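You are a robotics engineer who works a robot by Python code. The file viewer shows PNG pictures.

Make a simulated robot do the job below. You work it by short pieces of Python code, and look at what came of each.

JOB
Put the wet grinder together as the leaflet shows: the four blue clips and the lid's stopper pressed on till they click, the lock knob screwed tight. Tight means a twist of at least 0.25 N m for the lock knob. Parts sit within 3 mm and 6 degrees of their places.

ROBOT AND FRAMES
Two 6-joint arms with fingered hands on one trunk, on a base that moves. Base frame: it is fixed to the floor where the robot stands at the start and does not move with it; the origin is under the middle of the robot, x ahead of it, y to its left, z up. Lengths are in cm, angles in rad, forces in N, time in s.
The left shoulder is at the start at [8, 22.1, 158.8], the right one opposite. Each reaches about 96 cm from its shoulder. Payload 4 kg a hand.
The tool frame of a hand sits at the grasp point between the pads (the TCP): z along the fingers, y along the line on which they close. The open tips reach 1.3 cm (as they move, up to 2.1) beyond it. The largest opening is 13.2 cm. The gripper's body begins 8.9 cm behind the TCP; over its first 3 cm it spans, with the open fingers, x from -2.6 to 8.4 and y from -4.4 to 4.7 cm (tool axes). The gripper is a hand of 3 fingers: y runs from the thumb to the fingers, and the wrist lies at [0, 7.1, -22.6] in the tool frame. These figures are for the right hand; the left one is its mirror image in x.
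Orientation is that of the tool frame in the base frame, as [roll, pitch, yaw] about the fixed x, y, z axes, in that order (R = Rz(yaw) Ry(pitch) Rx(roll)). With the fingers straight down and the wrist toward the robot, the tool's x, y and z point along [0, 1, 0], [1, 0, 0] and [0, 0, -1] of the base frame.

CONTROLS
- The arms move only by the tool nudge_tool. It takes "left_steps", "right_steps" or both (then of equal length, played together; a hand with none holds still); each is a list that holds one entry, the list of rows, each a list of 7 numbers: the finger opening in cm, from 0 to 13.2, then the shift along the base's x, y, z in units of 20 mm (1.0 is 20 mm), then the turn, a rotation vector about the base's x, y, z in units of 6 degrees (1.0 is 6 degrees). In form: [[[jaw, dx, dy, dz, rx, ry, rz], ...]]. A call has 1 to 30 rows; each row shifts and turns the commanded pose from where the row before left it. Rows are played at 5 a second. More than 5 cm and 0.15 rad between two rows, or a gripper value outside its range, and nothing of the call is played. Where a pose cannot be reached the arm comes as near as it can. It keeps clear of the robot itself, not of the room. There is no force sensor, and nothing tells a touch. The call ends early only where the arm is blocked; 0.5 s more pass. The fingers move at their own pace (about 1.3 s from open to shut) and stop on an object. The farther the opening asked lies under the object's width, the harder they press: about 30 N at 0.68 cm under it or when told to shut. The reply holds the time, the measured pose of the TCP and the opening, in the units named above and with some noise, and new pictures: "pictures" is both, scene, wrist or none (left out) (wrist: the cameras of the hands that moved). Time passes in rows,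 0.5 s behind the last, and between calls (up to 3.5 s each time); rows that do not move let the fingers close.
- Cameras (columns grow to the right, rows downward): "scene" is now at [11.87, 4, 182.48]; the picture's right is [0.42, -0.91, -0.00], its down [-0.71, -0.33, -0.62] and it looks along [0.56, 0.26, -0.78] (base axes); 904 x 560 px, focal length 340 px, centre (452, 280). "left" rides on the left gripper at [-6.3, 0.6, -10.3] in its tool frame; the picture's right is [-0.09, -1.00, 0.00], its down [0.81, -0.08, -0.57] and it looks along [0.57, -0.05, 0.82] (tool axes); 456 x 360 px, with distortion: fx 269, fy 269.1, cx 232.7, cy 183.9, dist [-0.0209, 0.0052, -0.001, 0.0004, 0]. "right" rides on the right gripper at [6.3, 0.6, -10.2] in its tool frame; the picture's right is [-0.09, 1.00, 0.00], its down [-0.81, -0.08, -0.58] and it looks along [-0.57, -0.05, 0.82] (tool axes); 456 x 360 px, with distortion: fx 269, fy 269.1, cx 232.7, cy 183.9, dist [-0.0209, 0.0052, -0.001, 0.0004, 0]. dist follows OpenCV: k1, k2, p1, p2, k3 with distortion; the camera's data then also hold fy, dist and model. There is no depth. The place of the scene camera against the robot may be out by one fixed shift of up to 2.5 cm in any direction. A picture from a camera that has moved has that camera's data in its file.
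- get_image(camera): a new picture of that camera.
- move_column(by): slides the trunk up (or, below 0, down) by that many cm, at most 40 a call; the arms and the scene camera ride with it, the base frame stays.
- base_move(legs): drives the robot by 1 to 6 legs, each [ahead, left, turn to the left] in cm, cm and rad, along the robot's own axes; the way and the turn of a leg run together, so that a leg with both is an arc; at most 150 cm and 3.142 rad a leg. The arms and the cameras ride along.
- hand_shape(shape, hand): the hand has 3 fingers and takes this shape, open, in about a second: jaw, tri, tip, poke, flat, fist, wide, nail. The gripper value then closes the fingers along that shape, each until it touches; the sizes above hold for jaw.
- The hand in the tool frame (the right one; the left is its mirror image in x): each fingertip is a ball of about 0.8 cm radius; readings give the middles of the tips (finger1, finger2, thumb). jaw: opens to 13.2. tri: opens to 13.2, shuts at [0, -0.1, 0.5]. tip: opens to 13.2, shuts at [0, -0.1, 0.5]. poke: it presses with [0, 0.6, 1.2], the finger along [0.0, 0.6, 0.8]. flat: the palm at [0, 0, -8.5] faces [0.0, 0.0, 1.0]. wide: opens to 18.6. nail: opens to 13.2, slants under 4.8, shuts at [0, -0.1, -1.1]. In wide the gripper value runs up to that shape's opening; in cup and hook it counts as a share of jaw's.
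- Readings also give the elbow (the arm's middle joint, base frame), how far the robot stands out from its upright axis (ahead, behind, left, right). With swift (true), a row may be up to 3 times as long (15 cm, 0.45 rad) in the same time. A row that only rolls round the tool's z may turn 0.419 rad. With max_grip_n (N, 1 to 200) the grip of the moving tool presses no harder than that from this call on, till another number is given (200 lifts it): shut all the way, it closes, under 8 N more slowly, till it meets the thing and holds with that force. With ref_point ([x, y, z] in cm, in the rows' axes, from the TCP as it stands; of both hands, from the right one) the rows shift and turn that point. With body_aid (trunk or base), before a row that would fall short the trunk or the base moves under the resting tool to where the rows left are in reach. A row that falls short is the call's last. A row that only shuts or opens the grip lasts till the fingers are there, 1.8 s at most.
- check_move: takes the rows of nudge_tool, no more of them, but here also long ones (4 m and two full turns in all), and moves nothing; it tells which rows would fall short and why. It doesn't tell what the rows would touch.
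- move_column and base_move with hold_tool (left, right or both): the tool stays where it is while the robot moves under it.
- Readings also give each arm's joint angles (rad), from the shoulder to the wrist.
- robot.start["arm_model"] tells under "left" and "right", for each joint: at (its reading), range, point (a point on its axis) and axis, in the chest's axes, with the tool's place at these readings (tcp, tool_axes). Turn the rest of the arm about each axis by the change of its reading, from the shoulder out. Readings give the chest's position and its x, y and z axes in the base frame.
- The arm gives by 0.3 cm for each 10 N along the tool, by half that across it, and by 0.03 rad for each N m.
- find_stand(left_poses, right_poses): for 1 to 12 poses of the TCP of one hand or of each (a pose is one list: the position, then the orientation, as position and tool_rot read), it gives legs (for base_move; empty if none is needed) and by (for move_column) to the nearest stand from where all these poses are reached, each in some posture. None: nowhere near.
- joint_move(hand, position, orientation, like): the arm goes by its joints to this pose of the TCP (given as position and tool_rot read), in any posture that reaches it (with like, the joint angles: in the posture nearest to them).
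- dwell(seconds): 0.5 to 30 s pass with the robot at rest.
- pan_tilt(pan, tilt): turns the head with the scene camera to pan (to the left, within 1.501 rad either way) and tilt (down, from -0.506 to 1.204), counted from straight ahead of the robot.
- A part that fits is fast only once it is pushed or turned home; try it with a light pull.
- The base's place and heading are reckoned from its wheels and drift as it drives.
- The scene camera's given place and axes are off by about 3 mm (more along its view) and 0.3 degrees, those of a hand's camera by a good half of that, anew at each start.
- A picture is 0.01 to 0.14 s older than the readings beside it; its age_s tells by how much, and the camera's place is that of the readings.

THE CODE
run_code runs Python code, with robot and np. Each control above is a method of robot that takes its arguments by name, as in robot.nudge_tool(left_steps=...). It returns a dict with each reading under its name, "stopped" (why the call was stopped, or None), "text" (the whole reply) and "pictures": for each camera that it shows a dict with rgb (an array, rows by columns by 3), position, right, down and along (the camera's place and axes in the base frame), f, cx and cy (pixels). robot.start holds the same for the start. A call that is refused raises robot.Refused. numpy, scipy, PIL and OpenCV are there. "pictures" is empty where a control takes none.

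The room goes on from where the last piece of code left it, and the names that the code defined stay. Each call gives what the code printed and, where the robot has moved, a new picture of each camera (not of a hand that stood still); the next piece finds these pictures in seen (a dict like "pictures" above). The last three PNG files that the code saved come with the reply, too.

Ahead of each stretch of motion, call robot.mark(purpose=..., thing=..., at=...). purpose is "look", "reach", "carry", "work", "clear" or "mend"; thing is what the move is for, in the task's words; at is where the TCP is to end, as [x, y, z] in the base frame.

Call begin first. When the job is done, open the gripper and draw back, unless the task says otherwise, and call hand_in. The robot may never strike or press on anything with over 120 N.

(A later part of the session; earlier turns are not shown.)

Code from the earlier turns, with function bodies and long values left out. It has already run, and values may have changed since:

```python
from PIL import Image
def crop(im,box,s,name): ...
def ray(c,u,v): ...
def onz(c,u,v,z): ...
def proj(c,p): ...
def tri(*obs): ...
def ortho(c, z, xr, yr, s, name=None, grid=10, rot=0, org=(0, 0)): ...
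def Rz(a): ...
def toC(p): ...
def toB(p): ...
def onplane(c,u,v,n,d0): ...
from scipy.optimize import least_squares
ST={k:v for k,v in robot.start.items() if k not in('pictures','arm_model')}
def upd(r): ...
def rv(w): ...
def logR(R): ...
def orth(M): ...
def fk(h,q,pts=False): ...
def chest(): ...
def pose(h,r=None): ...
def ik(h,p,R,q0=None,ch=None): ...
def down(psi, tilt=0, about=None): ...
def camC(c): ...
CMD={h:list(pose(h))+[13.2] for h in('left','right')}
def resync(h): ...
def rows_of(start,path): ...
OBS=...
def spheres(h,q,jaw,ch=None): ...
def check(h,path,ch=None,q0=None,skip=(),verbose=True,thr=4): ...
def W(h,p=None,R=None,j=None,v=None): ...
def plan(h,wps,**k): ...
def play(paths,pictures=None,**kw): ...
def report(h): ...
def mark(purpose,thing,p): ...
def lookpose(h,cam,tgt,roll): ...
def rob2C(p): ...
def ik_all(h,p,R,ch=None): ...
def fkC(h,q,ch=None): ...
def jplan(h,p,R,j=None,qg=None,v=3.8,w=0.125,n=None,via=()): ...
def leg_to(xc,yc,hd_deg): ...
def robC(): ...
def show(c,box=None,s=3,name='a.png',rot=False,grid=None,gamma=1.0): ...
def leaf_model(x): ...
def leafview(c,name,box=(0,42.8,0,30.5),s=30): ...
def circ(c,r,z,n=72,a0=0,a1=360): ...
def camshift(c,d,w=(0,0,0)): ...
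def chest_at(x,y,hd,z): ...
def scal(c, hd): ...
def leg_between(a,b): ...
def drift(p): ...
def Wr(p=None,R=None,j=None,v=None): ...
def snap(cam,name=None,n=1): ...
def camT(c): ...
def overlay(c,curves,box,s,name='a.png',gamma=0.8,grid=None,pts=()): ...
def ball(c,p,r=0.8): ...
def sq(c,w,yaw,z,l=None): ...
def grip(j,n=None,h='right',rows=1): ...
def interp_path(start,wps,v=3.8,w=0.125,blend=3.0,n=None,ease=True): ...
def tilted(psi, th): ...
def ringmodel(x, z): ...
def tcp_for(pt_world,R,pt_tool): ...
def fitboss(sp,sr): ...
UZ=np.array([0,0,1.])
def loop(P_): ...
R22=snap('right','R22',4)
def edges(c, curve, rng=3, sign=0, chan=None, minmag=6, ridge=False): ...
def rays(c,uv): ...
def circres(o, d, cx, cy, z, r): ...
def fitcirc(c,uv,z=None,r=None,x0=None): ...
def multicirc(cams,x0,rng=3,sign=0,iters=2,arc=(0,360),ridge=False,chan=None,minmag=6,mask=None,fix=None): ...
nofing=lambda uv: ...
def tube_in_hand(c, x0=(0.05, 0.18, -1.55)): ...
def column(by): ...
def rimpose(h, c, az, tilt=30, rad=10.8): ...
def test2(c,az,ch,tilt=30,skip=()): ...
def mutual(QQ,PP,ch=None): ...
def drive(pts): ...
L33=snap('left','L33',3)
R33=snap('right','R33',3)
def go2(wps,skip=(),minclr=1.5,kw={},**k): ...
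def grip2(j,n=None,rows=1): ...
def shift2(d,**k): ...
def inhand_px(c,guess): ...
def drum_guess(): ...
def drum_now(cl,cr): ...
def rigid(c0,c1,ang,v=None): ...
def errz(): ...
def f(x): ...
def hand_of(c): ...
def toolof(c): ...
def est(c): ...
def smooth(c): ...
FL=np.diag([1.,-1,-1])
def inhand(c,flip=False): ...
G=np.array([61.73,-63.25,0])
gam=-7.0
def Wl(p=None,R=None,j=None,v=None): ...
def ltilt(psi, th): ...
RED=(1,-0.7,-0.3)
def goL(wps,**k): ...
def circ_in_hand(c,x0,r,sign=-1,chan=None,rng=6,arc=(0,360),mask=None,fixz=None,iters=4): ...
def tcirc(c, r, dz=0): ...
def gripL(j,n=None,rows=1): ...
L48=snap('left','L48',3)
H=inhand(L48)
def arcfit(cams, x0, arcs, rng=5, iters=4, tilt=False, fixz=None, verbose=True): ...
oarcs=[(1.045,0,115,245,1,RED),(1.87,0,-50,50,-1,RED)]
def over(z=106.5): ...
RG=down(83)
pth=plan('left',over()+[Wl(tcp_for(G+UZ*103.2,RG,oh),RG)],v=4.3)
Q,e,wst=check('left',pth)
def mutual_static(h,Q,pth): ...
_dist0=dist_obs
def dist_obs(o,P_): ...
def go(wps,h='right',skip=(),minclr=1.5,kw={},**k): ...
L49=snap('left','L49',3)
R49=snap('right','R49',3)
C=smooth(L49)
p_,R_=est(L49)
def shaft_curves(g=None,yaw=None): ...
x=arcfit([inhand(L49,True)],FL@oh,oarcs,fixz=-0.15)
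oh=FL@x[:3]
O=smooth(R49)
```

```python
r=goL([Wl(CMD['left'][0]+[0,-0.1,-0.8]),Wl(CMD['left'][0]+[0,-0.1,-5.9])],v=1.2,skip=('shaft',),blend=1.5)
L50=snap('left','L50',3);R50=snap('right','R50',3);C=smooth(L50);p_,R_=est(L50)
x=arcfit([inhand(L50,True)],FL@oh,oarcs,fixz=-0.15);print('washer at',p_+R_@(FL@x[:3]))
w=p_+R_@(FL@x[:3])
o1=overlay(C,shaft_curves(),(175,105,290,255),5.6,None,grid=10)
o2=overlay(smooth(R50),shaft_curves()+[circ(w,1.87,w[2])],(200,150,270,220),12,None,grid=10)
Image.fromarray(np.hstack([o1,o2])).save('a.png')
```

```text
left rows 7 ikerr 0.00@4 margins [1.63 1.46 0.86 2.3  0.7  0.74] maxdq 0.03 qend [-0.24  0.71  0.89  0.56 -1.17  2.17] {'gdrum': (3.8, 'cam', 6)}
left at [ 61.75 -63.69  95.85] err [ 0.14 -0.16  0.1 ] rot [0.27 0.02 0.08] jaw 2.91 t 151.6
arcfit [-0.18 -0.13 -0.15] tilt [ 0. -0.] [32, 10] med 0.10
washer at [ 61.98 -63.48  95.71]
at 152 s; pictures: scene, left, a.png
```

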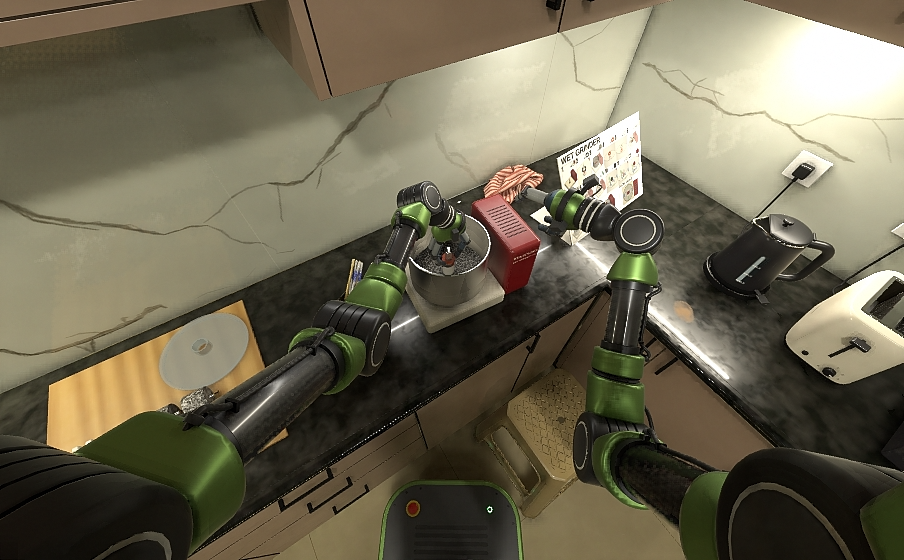

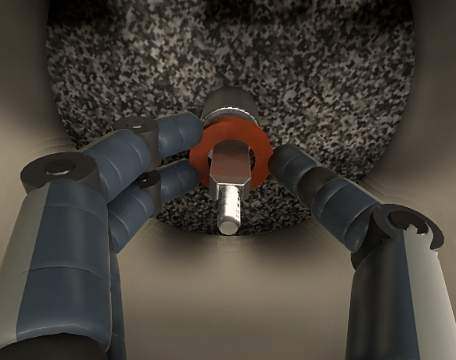

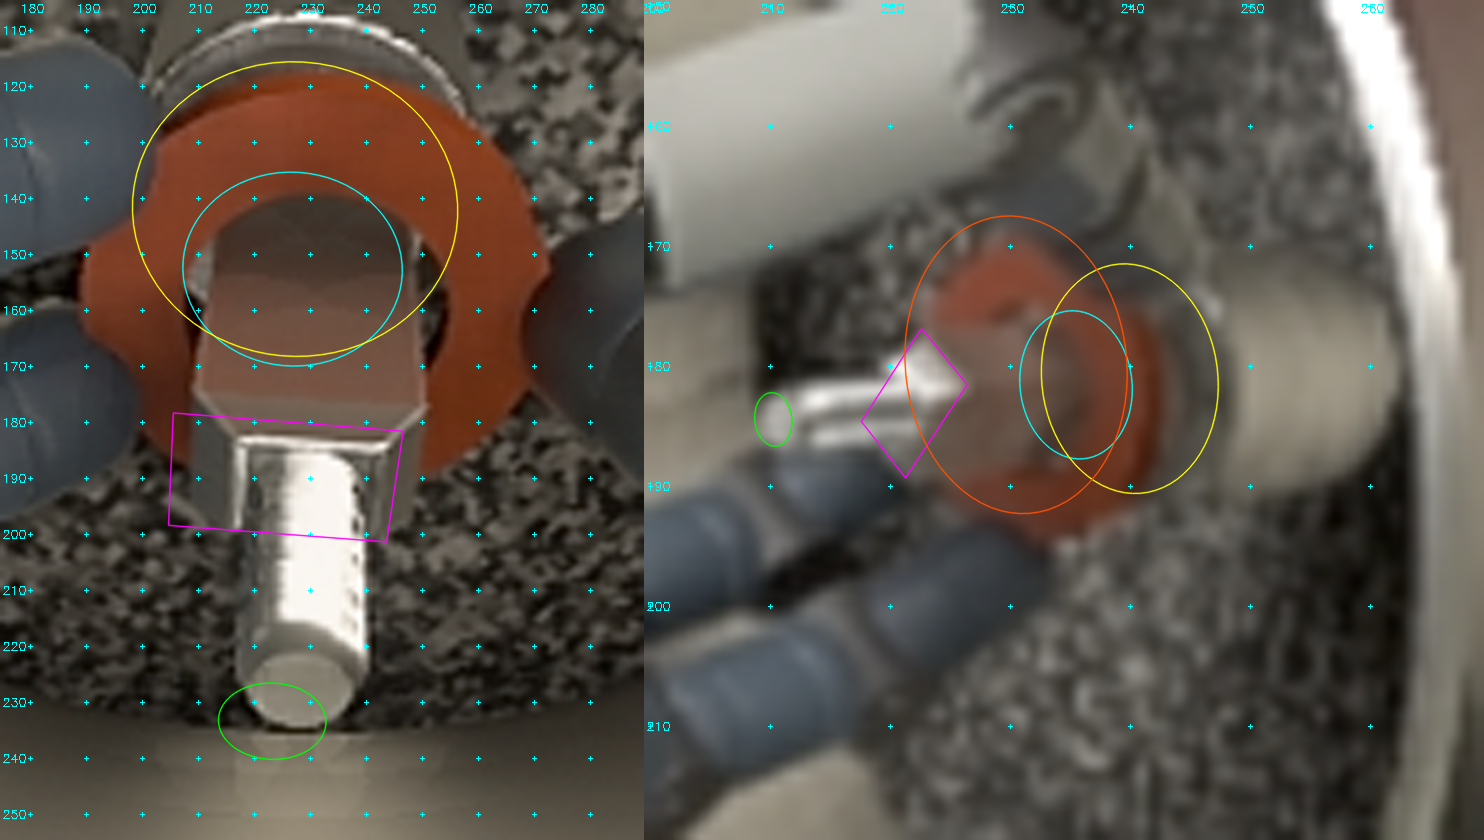

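```python
r=goL([Wl(CMD['left'][0]-UZ*1.85)],v=0.6,skip=('shaft',),blend=1.0)
L51=snap('left','L51',2);R51=snap('right','R51',2)
x=arcfit([inhand(L51,True)],FL@oh,oarcs,fixz=-0.15)
mark('clear','orange washer',G+UZ*106)
r=gripL(4.6)
L52=snap('left','L52',3);R52=snap('right','R52',3)
o=[show(L51,(175,105,290,225),5,None),show(L52,(175,105,290,225),5,None),show(R52,(215,160,265,205),600/45,None)[:600]]
Image.fromarray(np.hstack(o)).save('a.png')
```

```text
left rows 4 ikerr 0.00@0 margins [1.63 1.45 0.79 2.29 0.85 0.84] maxdq 0.02 qend [-0.24  0.72  0.82  0.58 -1.11  2.13] {'gdrum': (2.6, 'cam', 3)}
left at [ 61.72 -63.59  94.1 ] err [ 0.11 -0.06  0.2 ] rot [0.4  0.12 0.08] jaw 2.91 t 152.7
arcfit [-0.16 -0.14 -0.15] tilt [ 0. -0.] [32, 9] med 0.11
grip 4.51 [[-1.19, 2.99, 0.61], [1.18, 3.09, 0.5], [-0.02, -3.17, 0.45]] None t 153.8
at 154 s; pictures: scene, left, a.png
```

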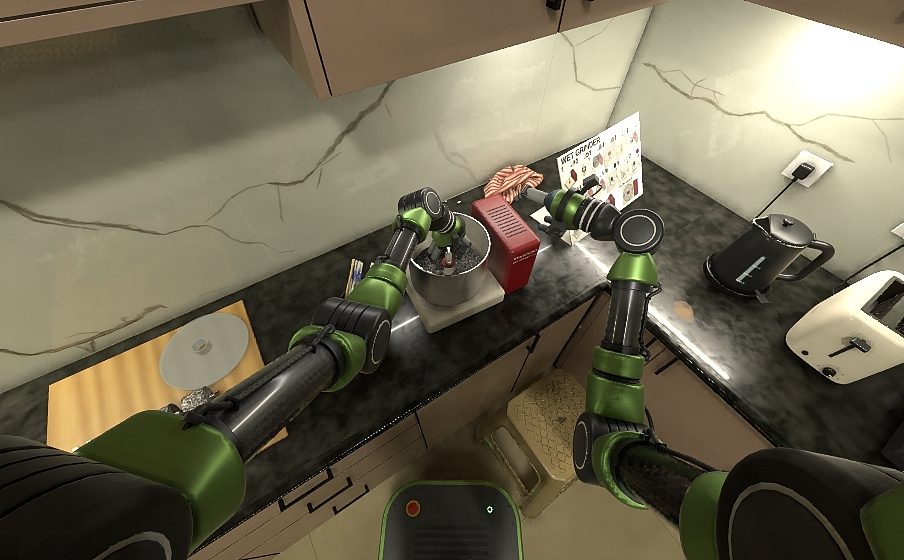

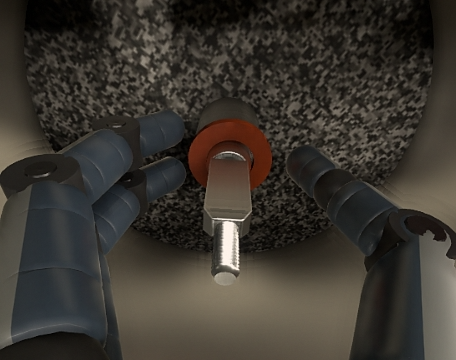

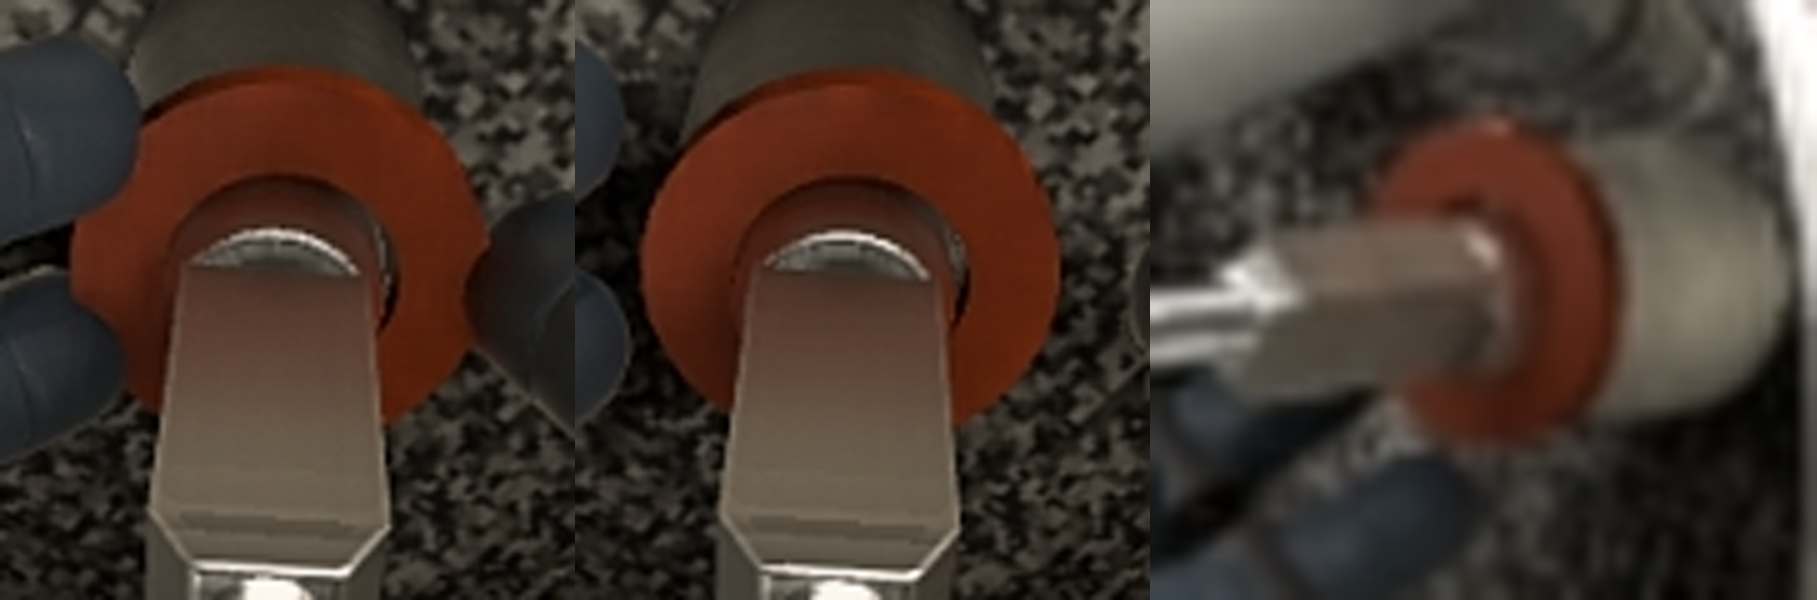

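```python
GC=np.array([61.78,-63.37,0])
def back(p,R,j,z=106.5):
    c=CMD['left'][0];p=np.array(p,float)
    return [Wl((c[0],c[1],104.5),None,None,3.0),Wl((62,-46,z),ltilt(92,-4),j),Wl((60,-14,z),ltilt(115,-10),j),Wl((p[0]+1.5,p[1]-3,97),rv(0.5*logR(R@ltilt(120,-6).T))@ltilt(120,-6),j),Wl(p,R,j)]
Rw=down(130);pw=np.array([50.73,9.43,83.22])
mark('reach','white washer',pw)
r=goL(back(pw+UZ*6,Rw,4.6)+[Wl(pw,Rw,4.6,1.6)],v=4.3,skip=('shaft','counter'))
L53=snap('left','L53',3);H=inhand(L53)
BLU=(0,0,1)
warcs=[(1.05,0,115,245,1,BLU),(1.68,0,-60,60,-1,BLU)]
x=arcfit([inhand(L53,True)],(-0.1,-0.15,-0.2),warcs,rng=7);wh=FL@x[:3]
overlay(H,[tcirc(wh,1.05),tcirc(wh,1.68),tcirc(wh,1.68,0.55)],(130,90,340,220),6,'a.png',grid=10)
```

```text
left rows 30 ikerr 0.00@17 margins [0.48 1.07 0.3  2.12 0.13 0.64] maxdq 0.15 qend [ 1.39 -0.05  1.62  0.7  -1.64  1.5 ] {'gdrum': (1.6, 'tip', 6), 'cup': (2.3, 'tip', 7)}
left at [51.06  9.36 83.2 ] err [ 0.33 -0.07 -0.02] rot [ 0.03  0.02 -0.4 ] jaw 4.54 t 161.1
arcfit [-0.05 -0.1  -0.01] tilt [-0.  0.] [32, 30] med 0.10
at 161 s; pictures: scene, left, a.png
```

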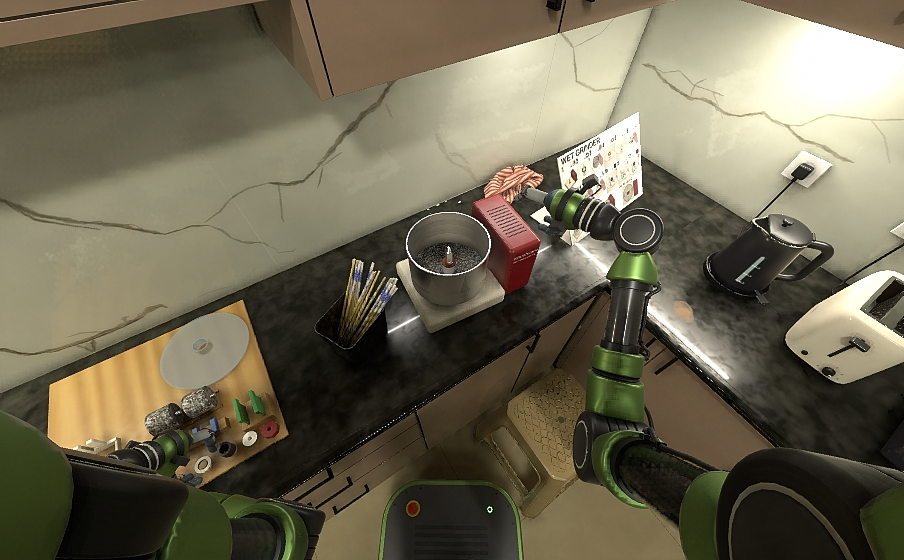

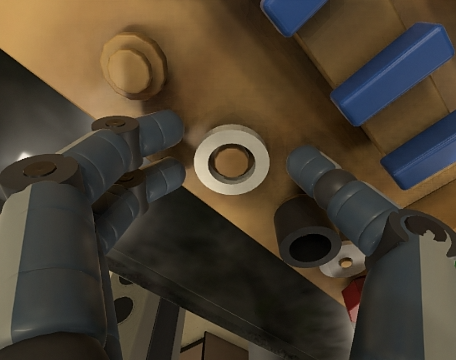

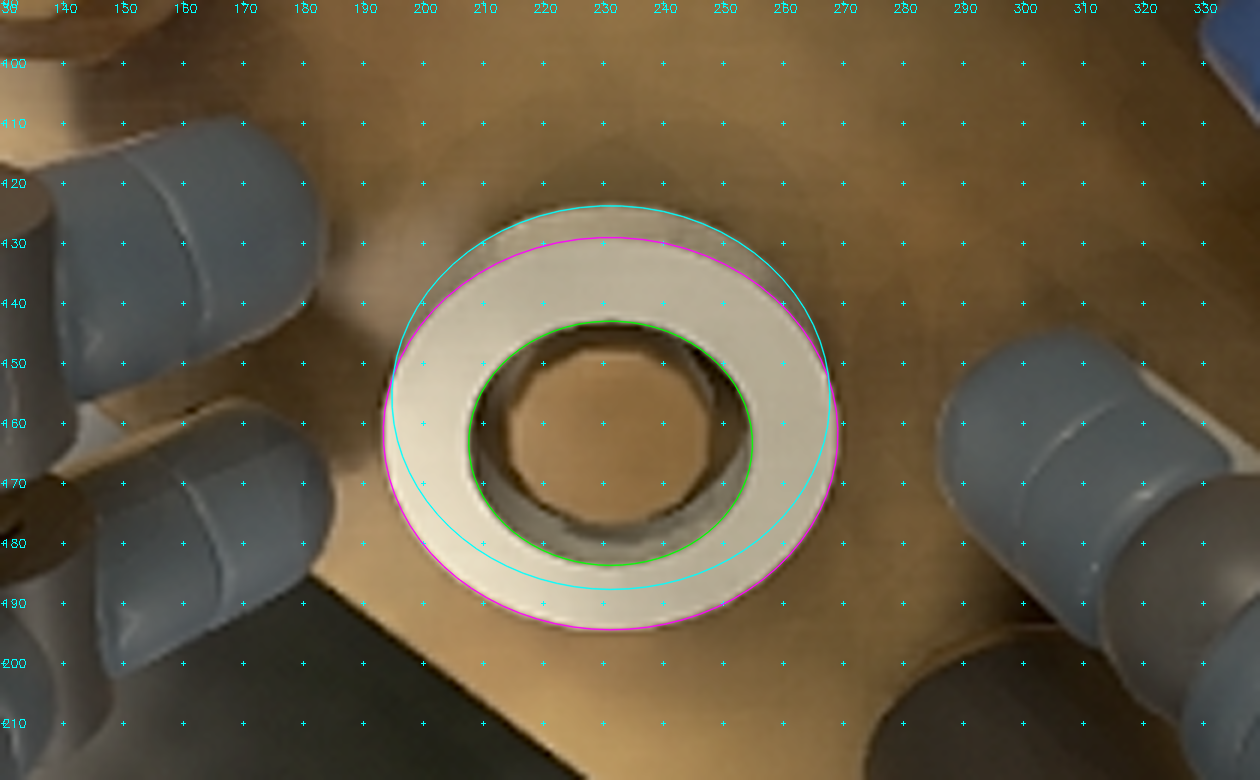

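```python
r=gripL(0,7)
mark('carry','white washer',G+UZ*94.6)
c=CMD['left'][0]
r=goL([Wl(c+UZ*4,None,None,2.0)]+over(107)+[Wl(tcp_for(GC+UZ*105.5,RG,wh),RG),Wl(tcp_for(GC+UZ*101.3,RG,wh),RG,None,1.5)],v=4.5,skip=('shaft','counter'))
L54=snap('left','L54',3);H=inhand(L54);print(ST['left_gripper_width'],ST['left_fingertips'])
x=arcfit([inhand(L54,True)],FL@wh,warcs,rng=6);wh2=FL@x[:3]
overlay(H,[tcirc(wh2,1.05),tcirc(wh2,1.68),tcirc(wh2,1.68,0.55)],(150,70,320,220),6,'a.png',grid=10)
```

```text
grip 2.59 [[-1.22, 2.19, 0.44], [1.26, 2.28, 0.47], [0.04, -2.08, 0.37]] None t 162.6
left rows 27 ikerr 0.00@7 margins [0.48 1.08 0.29 2.12 0.13 0.63] maxdq 0.16 qend [-0.24  0.72  1.03  0.53 -1.3   2.26] {'cup': (3.0, 'tip', 18), 'gdrum': (2.7, 'tip', 19)}
left at [ 62.08 -63.75 101.4 ] err [ 0.36 -0.29  0.09] rot [ 0.22  0.09 -0.21] jaw 2.7 t 168.5
2.7 [[-1.25, 2.05, 0.51], [1.14, 2.06, 0.45], [0.01, -2.19, 0.4]]
arcfit [-0.08 -0.12  0.01] tilt [0. 0.] [31, 27] med 0.12
at 169 s; pictures: scene, left, a.png
```

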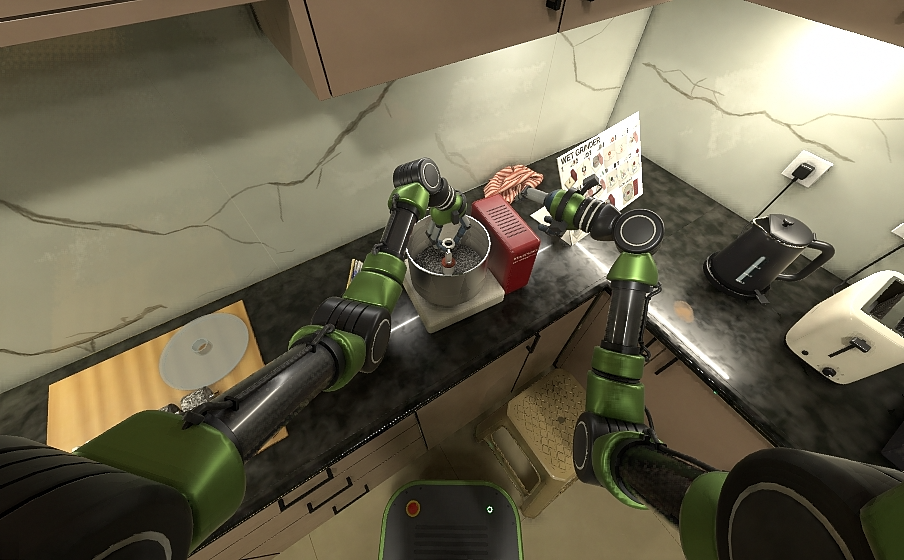

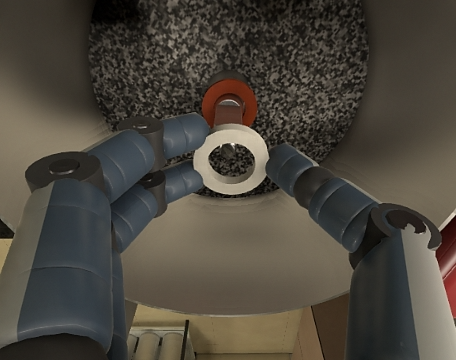

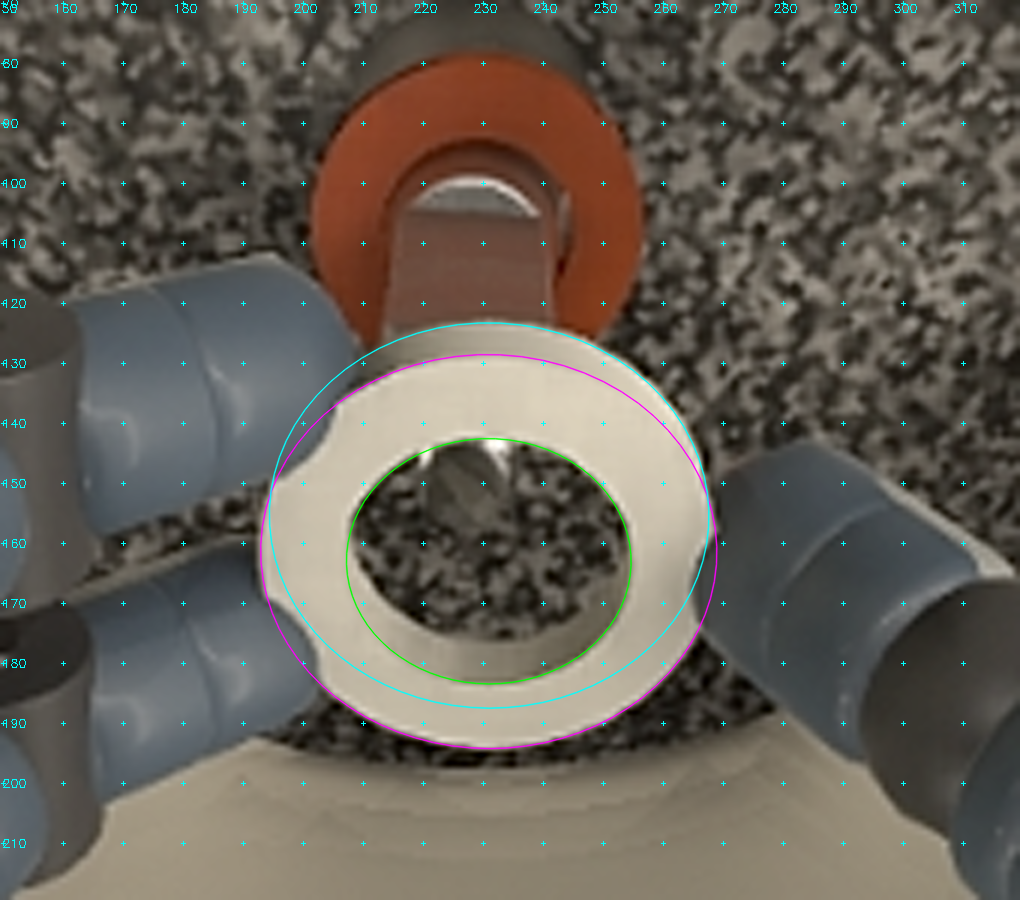

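```python
C=smooth(L54);p_,R_=est(L54);w=p_+R_@wh2;print('washer',w)
xo=arcfit([C],(61.9,-63.4,93.85),[(1.87,-0.17,-100,85,-1,RED)],fixz=93.85,rng=6)
# the same for the picture in which the orange washer was seen against the shaft
C52=smooth(L52);xo52=arcfit([C52],(61.9,-63.4,93.85),[(1.87,-0.17,-100,85,-1,RED)],fixz=93.85,rng=6)
print('tip now',onz(C,227.3,151.5,99.95),'tip52',onz(C52,225.3,278,99.95))
print('shoulder',onz(C,228,98.5,94.6),onz(C52,231.5,150.5,94.6))
d=np.r_[(xo[:2]-w[:2]),0]+[0,0.04,0];print(d)
```

```text
washer [ 62.12 -63.58 101.43]
arcfit [ 61.99 -63.4   93.85] tilt [0. 0.] [46] med 0.18
arcfit [ 61.94 -63.45  93.85] tilt [0. 0.] [46] med 0.30
tip now [ 61.96 -63.38  99.95] tip52 [ 61.88 -63.39  99.95]
shoulder [ 62.88 -63.36  94.6 ] [ 62.81 -63.55  94.6 ]
[-0.13  0.22  0.  ]
at 169 s; pictures: none, as the robot has not moved
```

```python
d=np.array([-0.15,0.2,0]);c=CMD['left'][0]
r=goL([Wl(c+d-UZ*0.8),Wl(c+d-UZ*5.6)],v=1.3,skip=('shaft',),blend=1.5)
L55=snap('left','L55',3);C=smooth(L55);p_,R_=est(L55)
x=arcfit([inhand(L55,True)],FL@wh2,warcs,fixz=-wh2[2]);w=p_+R_@(FL@x[:3]);print(w)
overlay(C,shaft_curves(w)+[circ(w,1.05,w[2])],(175,105,290,255),6.5,'a.png',grid=10)
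```

```text
left rows 6 ikerr 0.00@0 margins [1.63 1.46 0.88 2.3  0.71 0.75] maxdq 0.04 qend [-0.23  0.7   0.92  0.56 -1.18  2.18] {'gdrum': (3.8, 'cam', 5)}
left at [ 61.86 -63.29  96.03] err [ 0.29 -0.03  0.32] rot [ 0.16  0.1  -0.21] jaw 2.73 t 170.9
arcfit [-0.09 -0.13  0.01] tilt [0. 0.] [32, 13] med 0.11
[ 61.98 -63.23  95.97]
at 171 s; pictures: scene, left, a.png
```

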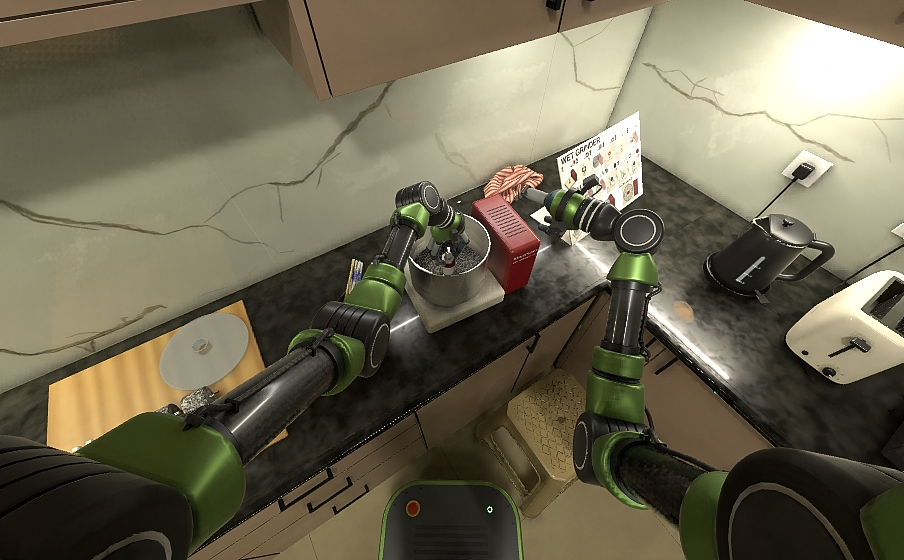

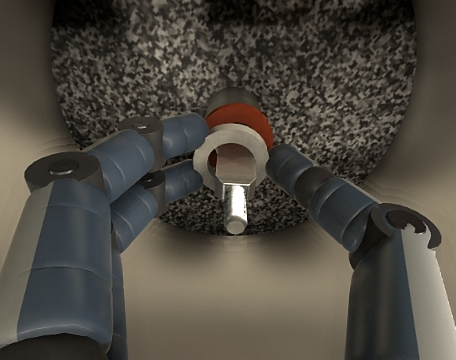

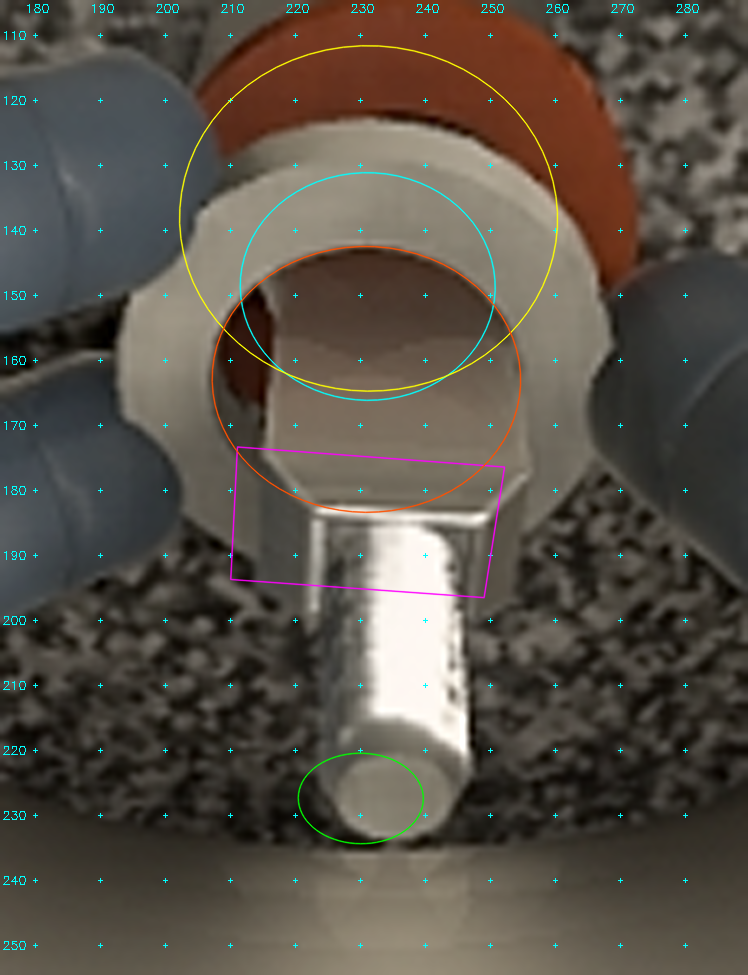

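```python
c=CMD['left'][0]
r=goL([Wl(c+[0,-0.1,-0.3]),Wl(c+[0,-0.1,-1.55])],v=0.5,skip=('shaft',),blend=1.0)
L56=snap('left','L56',2)
x=arcfit([inhand(L56,True)],FL@wh2,warcs,fixz=-wh2[2])
mark('clear','white washer',G+UZ*106)
r=gripL(4.4)
L57=snap('left','L57',3);R57=snap('right','R57',3)
o=[show(L56,(175,105,290,225),5,None),show(L57,(175,105,290,225),5,None),show(R57,(215,160,265,205),600/45,None)[:600]]
Image.fromarray(np.hstack(o)).save('a.png')
```

```text
left rows 4 ikerr 0.00@0 margins [1.63 1.46 0.82 2.29 0.84 0.83] maxdq 0.02 qend [-0.24  0.71  0.85  0.57 -1.13  2.15] {'gdrum': (2.8, 'cam', 3)}
left at [ 61.68 -63.46  94.53] err [ 0.11 -0.09  0.37] rot [-0.15 -0.04 -0.15] jaw 2.71 t 172.0
arcfit [-0.08 -0.15  0.01] tilt [ 0. -0.] [32, 9] med 0.12
grip 4.49 [[-1.17, 2.88, 0.48], [1.21, 2.9, 0.59], [0.04, -3.03, 0.37]] None t 173.2
at 173 s; pictures: scene, left, a.png
```

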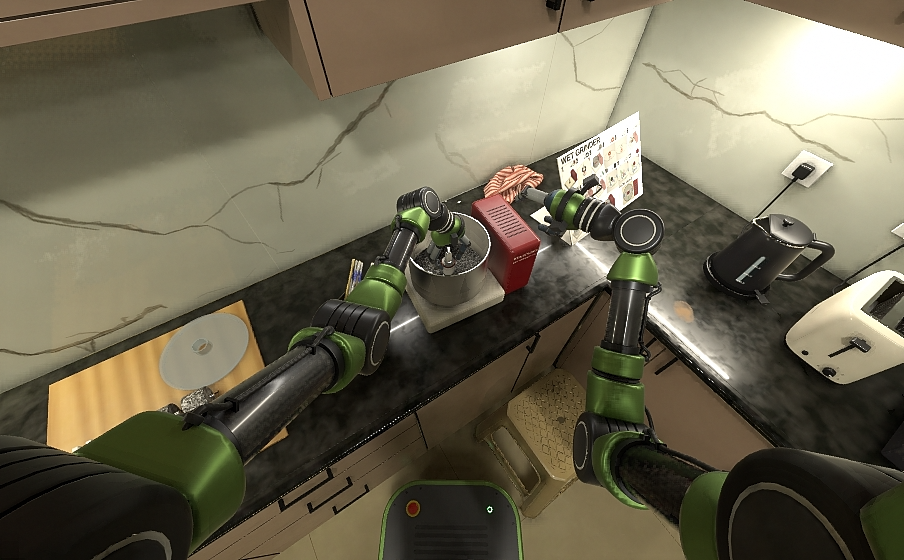

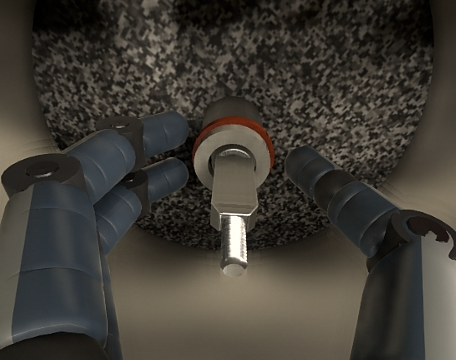

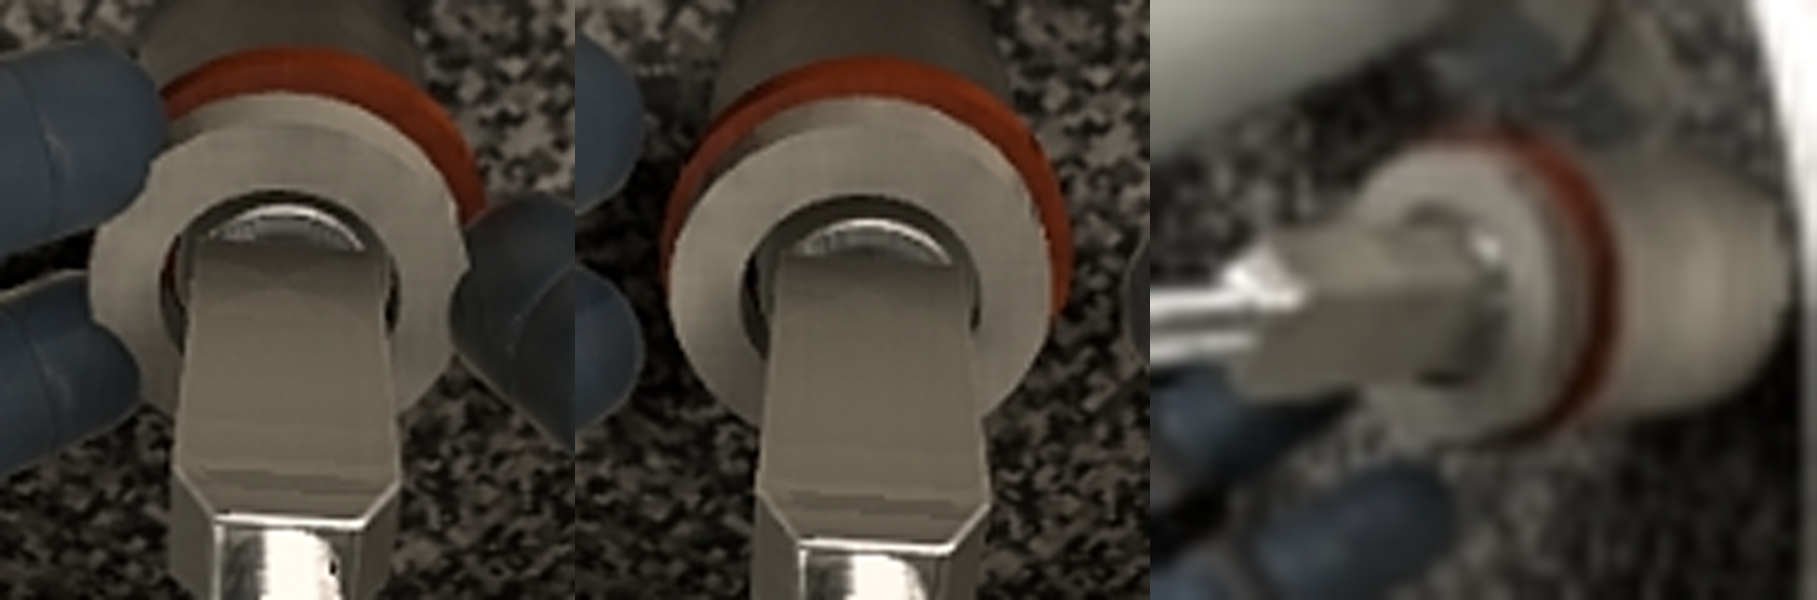

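```python
show(L33,(195,155,370,330),6.5,'a.png',grid=10)
show(R33,(95,160,235,330),6.5,'b.png',grid=10)
show(R22,(365,0,456,155),7,'c.png',grid=10)
```

```text
at 173 s; pictures: a.png, b.png, c.png
```

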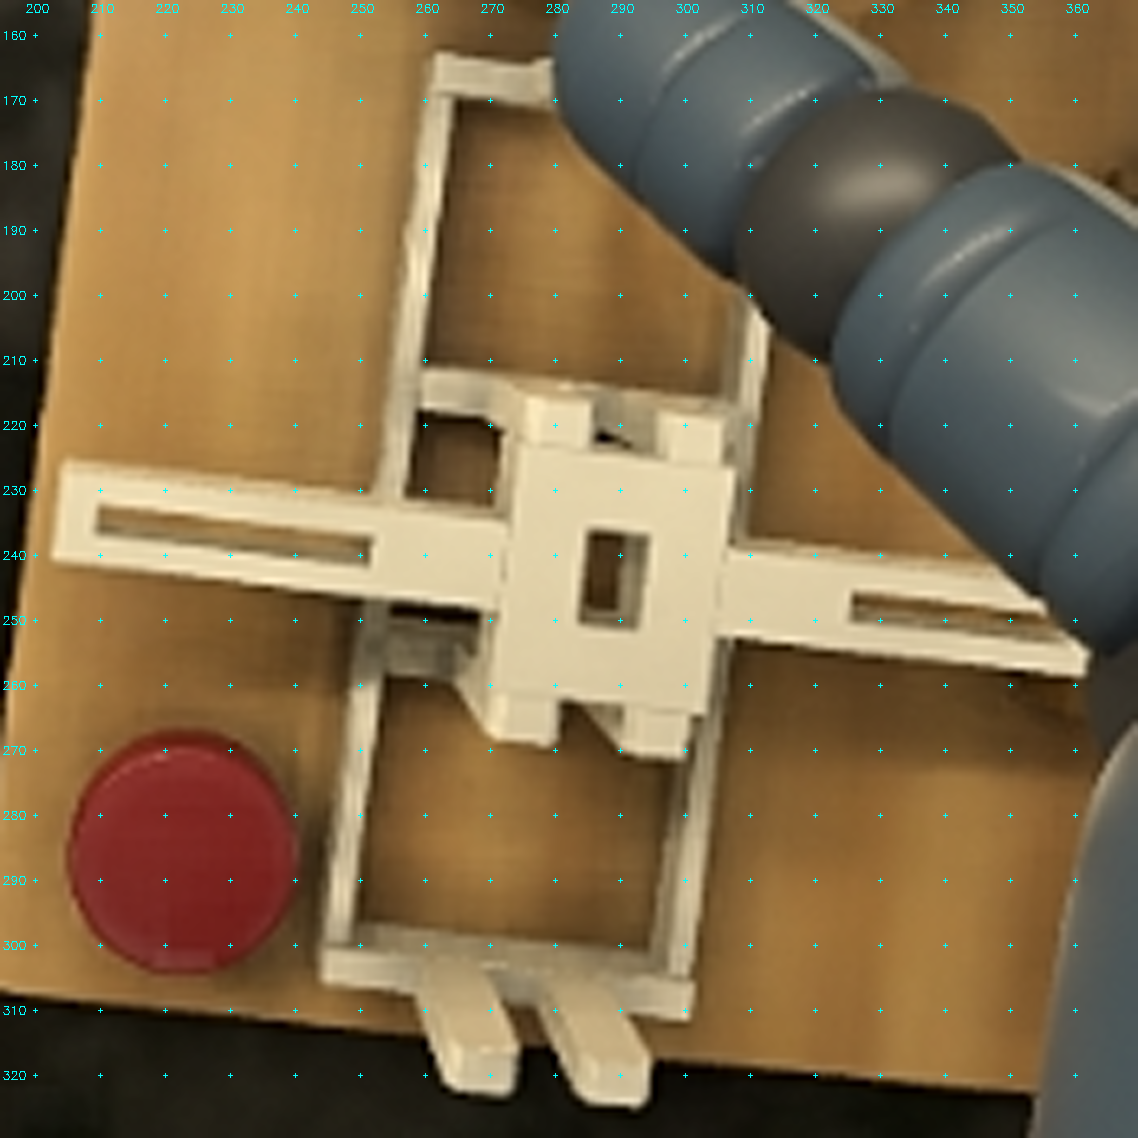

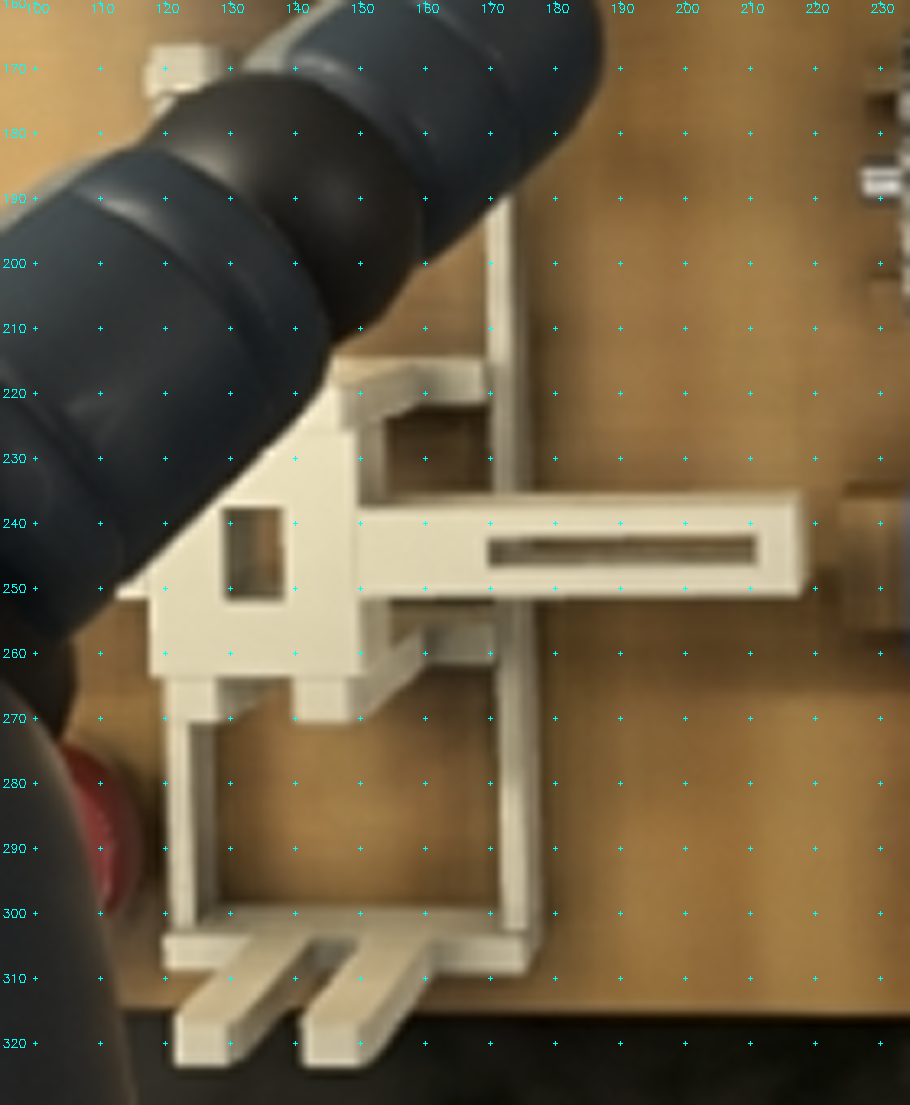

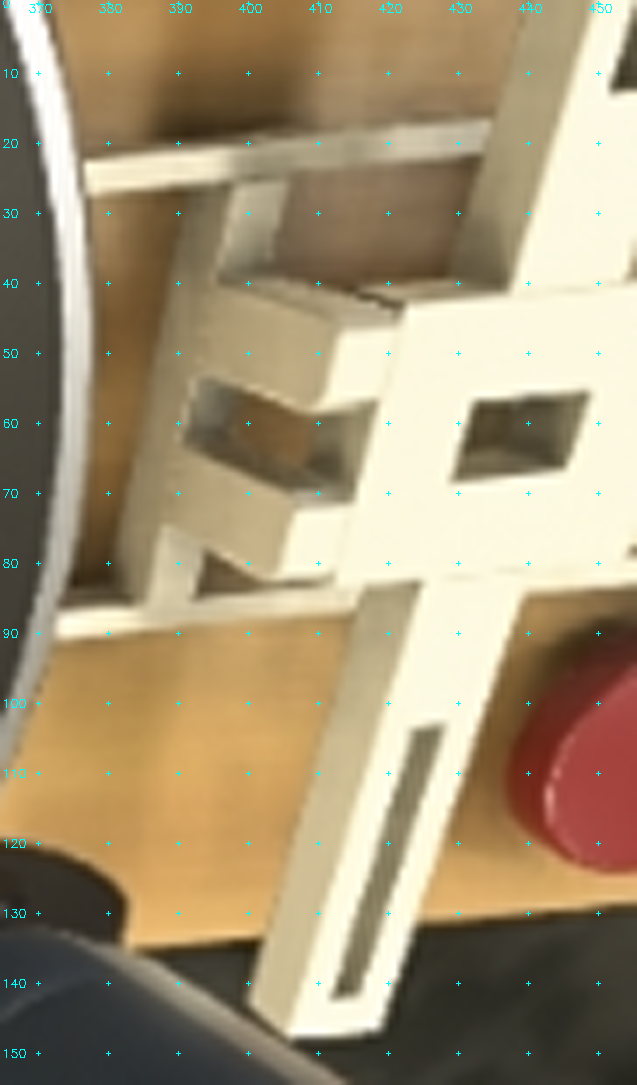

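```python
A,B=smooth(L33),smooth(R33)
pp=dict(holeFL=((284.7,236),(128.7,237.6)),holeFR=((294.7,236.7),(138.2,237.6)),holeNR=((293.2,251.6),(138.3,252)),holeNL=((283.3,250.7),(129,252)),
 hubNL=((270,261.7),(117.5,263.5)),hubNR=((303,264.3),(150,263.4)),hubFR=((307.8,226.5),(149.6,225.3)),
 ifLa=((270.3,268.7),(120,270.5)),ifLb=((280,269.3),(128.2,270.5)),ifRa=((290.3,271),(139.8,270.5)),ifRb=((300,271.7),(149,270.5)),
 ofLa=((263,322.3),(121.5,323.5)),ofLb=((273.3,323.2),(130.2,323.5)),ofRa=((283.7,324.3),(141.2,323.6)),ofRb=((294,325),(150.3,323.6)),ofRc=((294.7,317.7),(150,316.3)),
 frNL=((244,305.7),(119.7,309)),frNR=((301,311.3),(175.8,309.3)),slotin=((325.8,245.5),(169.6,242.3)),slotin2=((325.3,250.3),(169.8,246.7)),armend=((361.5,258.7),(218,251.2)))
T_={k:tri((A,*a),(B,*b)) for k,(a,b) in pp.items()}
hc=np.mean([T_[k][0] for k in('holeFL','holeFR','holeNR','holeNL')],0);print(hc)
oc=(T_['ofLa'][0]+T_['ofRb'][0])/2;hy=np.arctan2(*(hc-oc)[1::-1]);print(np.degrees(hy))
for k,(p,e) in T_.items(): print(k,(p-hc)@Rz(hy),e)
for n,c,uv in [('slotout',B,(211,242)),('slotout2',B,(211.2,246.7)),('armend',B,(217.7,238)),('armend2',B,(218,251.2)),('L slot out',A,(209.3,232.3)),('Lslot out2',A,(209,236.7)),('Lslot in',A,(252,237.2)),('Lslot in2',A,(251.5,242)),('Larm',A,(204.3,226.5)),('Larm2',A,(202.3,240.7))]:
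    print(n,(onz(c,*uv,hc[2])-hc)@Rz(hy))
```

```text
[59.47 27.95 87.21]
-1.757917265551319
holeFL [ 0.84  0.6  -0.05] [0.05, 0.05]
holeFR [ 0.87 -0.58 -0.03] [0.02, 0.02]
holeNR [-0.84 -0.59  0.06] [0.04, 0.04]
holeNL [-0.87  0.57  0.02] [0.05, 0.05]
hubNL [-2.25  1.98  0.12] [0.09, 0.09]
hubNR [-2.21 -1.96 -0.01] [0.03, 0.03]
hubFR [ 2.27 -1.99 -0.08] [0.06, 0.06]
ifLa [-3.13  1.8  -0.09] [0.07, 0.07]
ifLb [-3.05  0.69  0.08] [0.04, 0.04]
ifRa [-3.16 -0.62 -0.19] [0.07, 0.07]
ifRb [-3.13 -1.76 -0.15] [0.05, 0.05]
ofLa [-9.53  1.82 -0.19] [0.02, 0.02]
ofLb [-9.42  0.65 -0.01] [0.03, 0.03]
ofRa [-9.5  -0.64 -0.17] [0.03, 0.03]
ofRb [-9.4  -1.82 -0.02] [0.03, 0.03]
ofRc [-8.54 -1.8  -0.04] [0.03, 0.03]
frNL [-9.35  3.76 -3.69] [0.0, 0.0]
frNR [-9.38 -3.85 -3.86] [0.01, 0.01]
slotin [ 0.28 -4.4  -0.01] [0.03, 0.03]
slotin2 [-0.27 -4.41 -0.02] [0.05, 0.05]
armend [-1.18 -9.92 -1.76] [0.01, 0.01]
slotout [ 0.31 -9.33  0.  ]
slotout2 [-0.24 -9.35  0.  ]
armend [  0.77 -10.13   0.  ]
armend2 [ -0.78 -10.13   0.  ]
L slot out [0.18 9.36 0.  ]
Lslot out2 [-0.32  9.33  0.  ]
Lslot in [0.21 4.4  0.  ]
Lslot in2 [-0.35  4.39  0.  ]
Larm [ 0.78 10.02  0.  ]
Larm2 [-0.87 10.04  0.  ]
at 173 s; pictures: none, as the robot has not moved
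```

```python
o33=onz(B,253,294,83.03);w33=onz(B,295.5,294.5,83.25);print(o33,w33,np.degrees(np.arctan2(*(o33-w33)[1::-1])))
hp=hc-o33+np.array([50.98,15.1,83.03]);print(hp)
def holder_curves(c,yaw=0.0,R=None):
    R=Rz(yaw) if R is None else R
    def rect(u0,u1,v0,v1,z): return np.array([[u0,v0,z],[u0,v1,z],[u1,v1,z],[u1,v0,z],[u0,v0,z]])@R.T+np.array(c)
    out=[rect(-.855,.855,-.585,.585,0),rect(-2.25,2.25,-1.98,1.98,0)]
    for s in(1,-1):
        out+=[rect(-.8,.8,s*1.98,s*10.08,0),rect(-.275,.275,s*4.4,s*9.35,0)]
        for t in(1,-1): out+=[rect(s*2.25,s*3.12,t*.64,t*1.8,-0.05),rect(s*8.55,s*9.45,t*.64,t*1.8,-0.05)]
    return out
Rh=down(178.2);ph=np.array([hp[0],hp[1],86.65])
mark('reach','roller holder',ph)
c=CMD['left'][0]
r=goL([Wl((c[0],c[1],105.5),None,None,3.0),Wl((62,-46,107),ltilt(92,-4),8.2),Wl((62,-14,107),ltilt(125,-6),8.2),Wl((59.5,18,99),ltilt(168,0),8.2),Wl(ph+UZ*7,Rh,8.2)],v=4.6,w=0.14,skip=('shaft',))
L58=snap('left','L58',3);C=smooth(L58)
overlay(C,holder_curves(hp,hy),None,2.8,'a.png',grid=20)
```

```text
[51.6  14.06 83.03] [51.45  8.57 83.25] 88.42974517667379
[58.85 28.99 87.21]
left rows 28 ikerr 0.00@27 margins [0.36 1.2  0.37 2.29 0.26 0.59] maxdq 0.16 qend [ 1.51  0.35  1.42  0.56 -1.35  2.19] {'gdrum': (2.4, 'tip', 5), 'cup': (2.7, 'tip', 7)}
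left at [59.14 29.06 93.65] err [0.29 0.07 0.  ] rot [ 0.12  0.2  -0.18] jaw 8.1 t 180.1
at 180 s; pictures: scene, left, a.png
```

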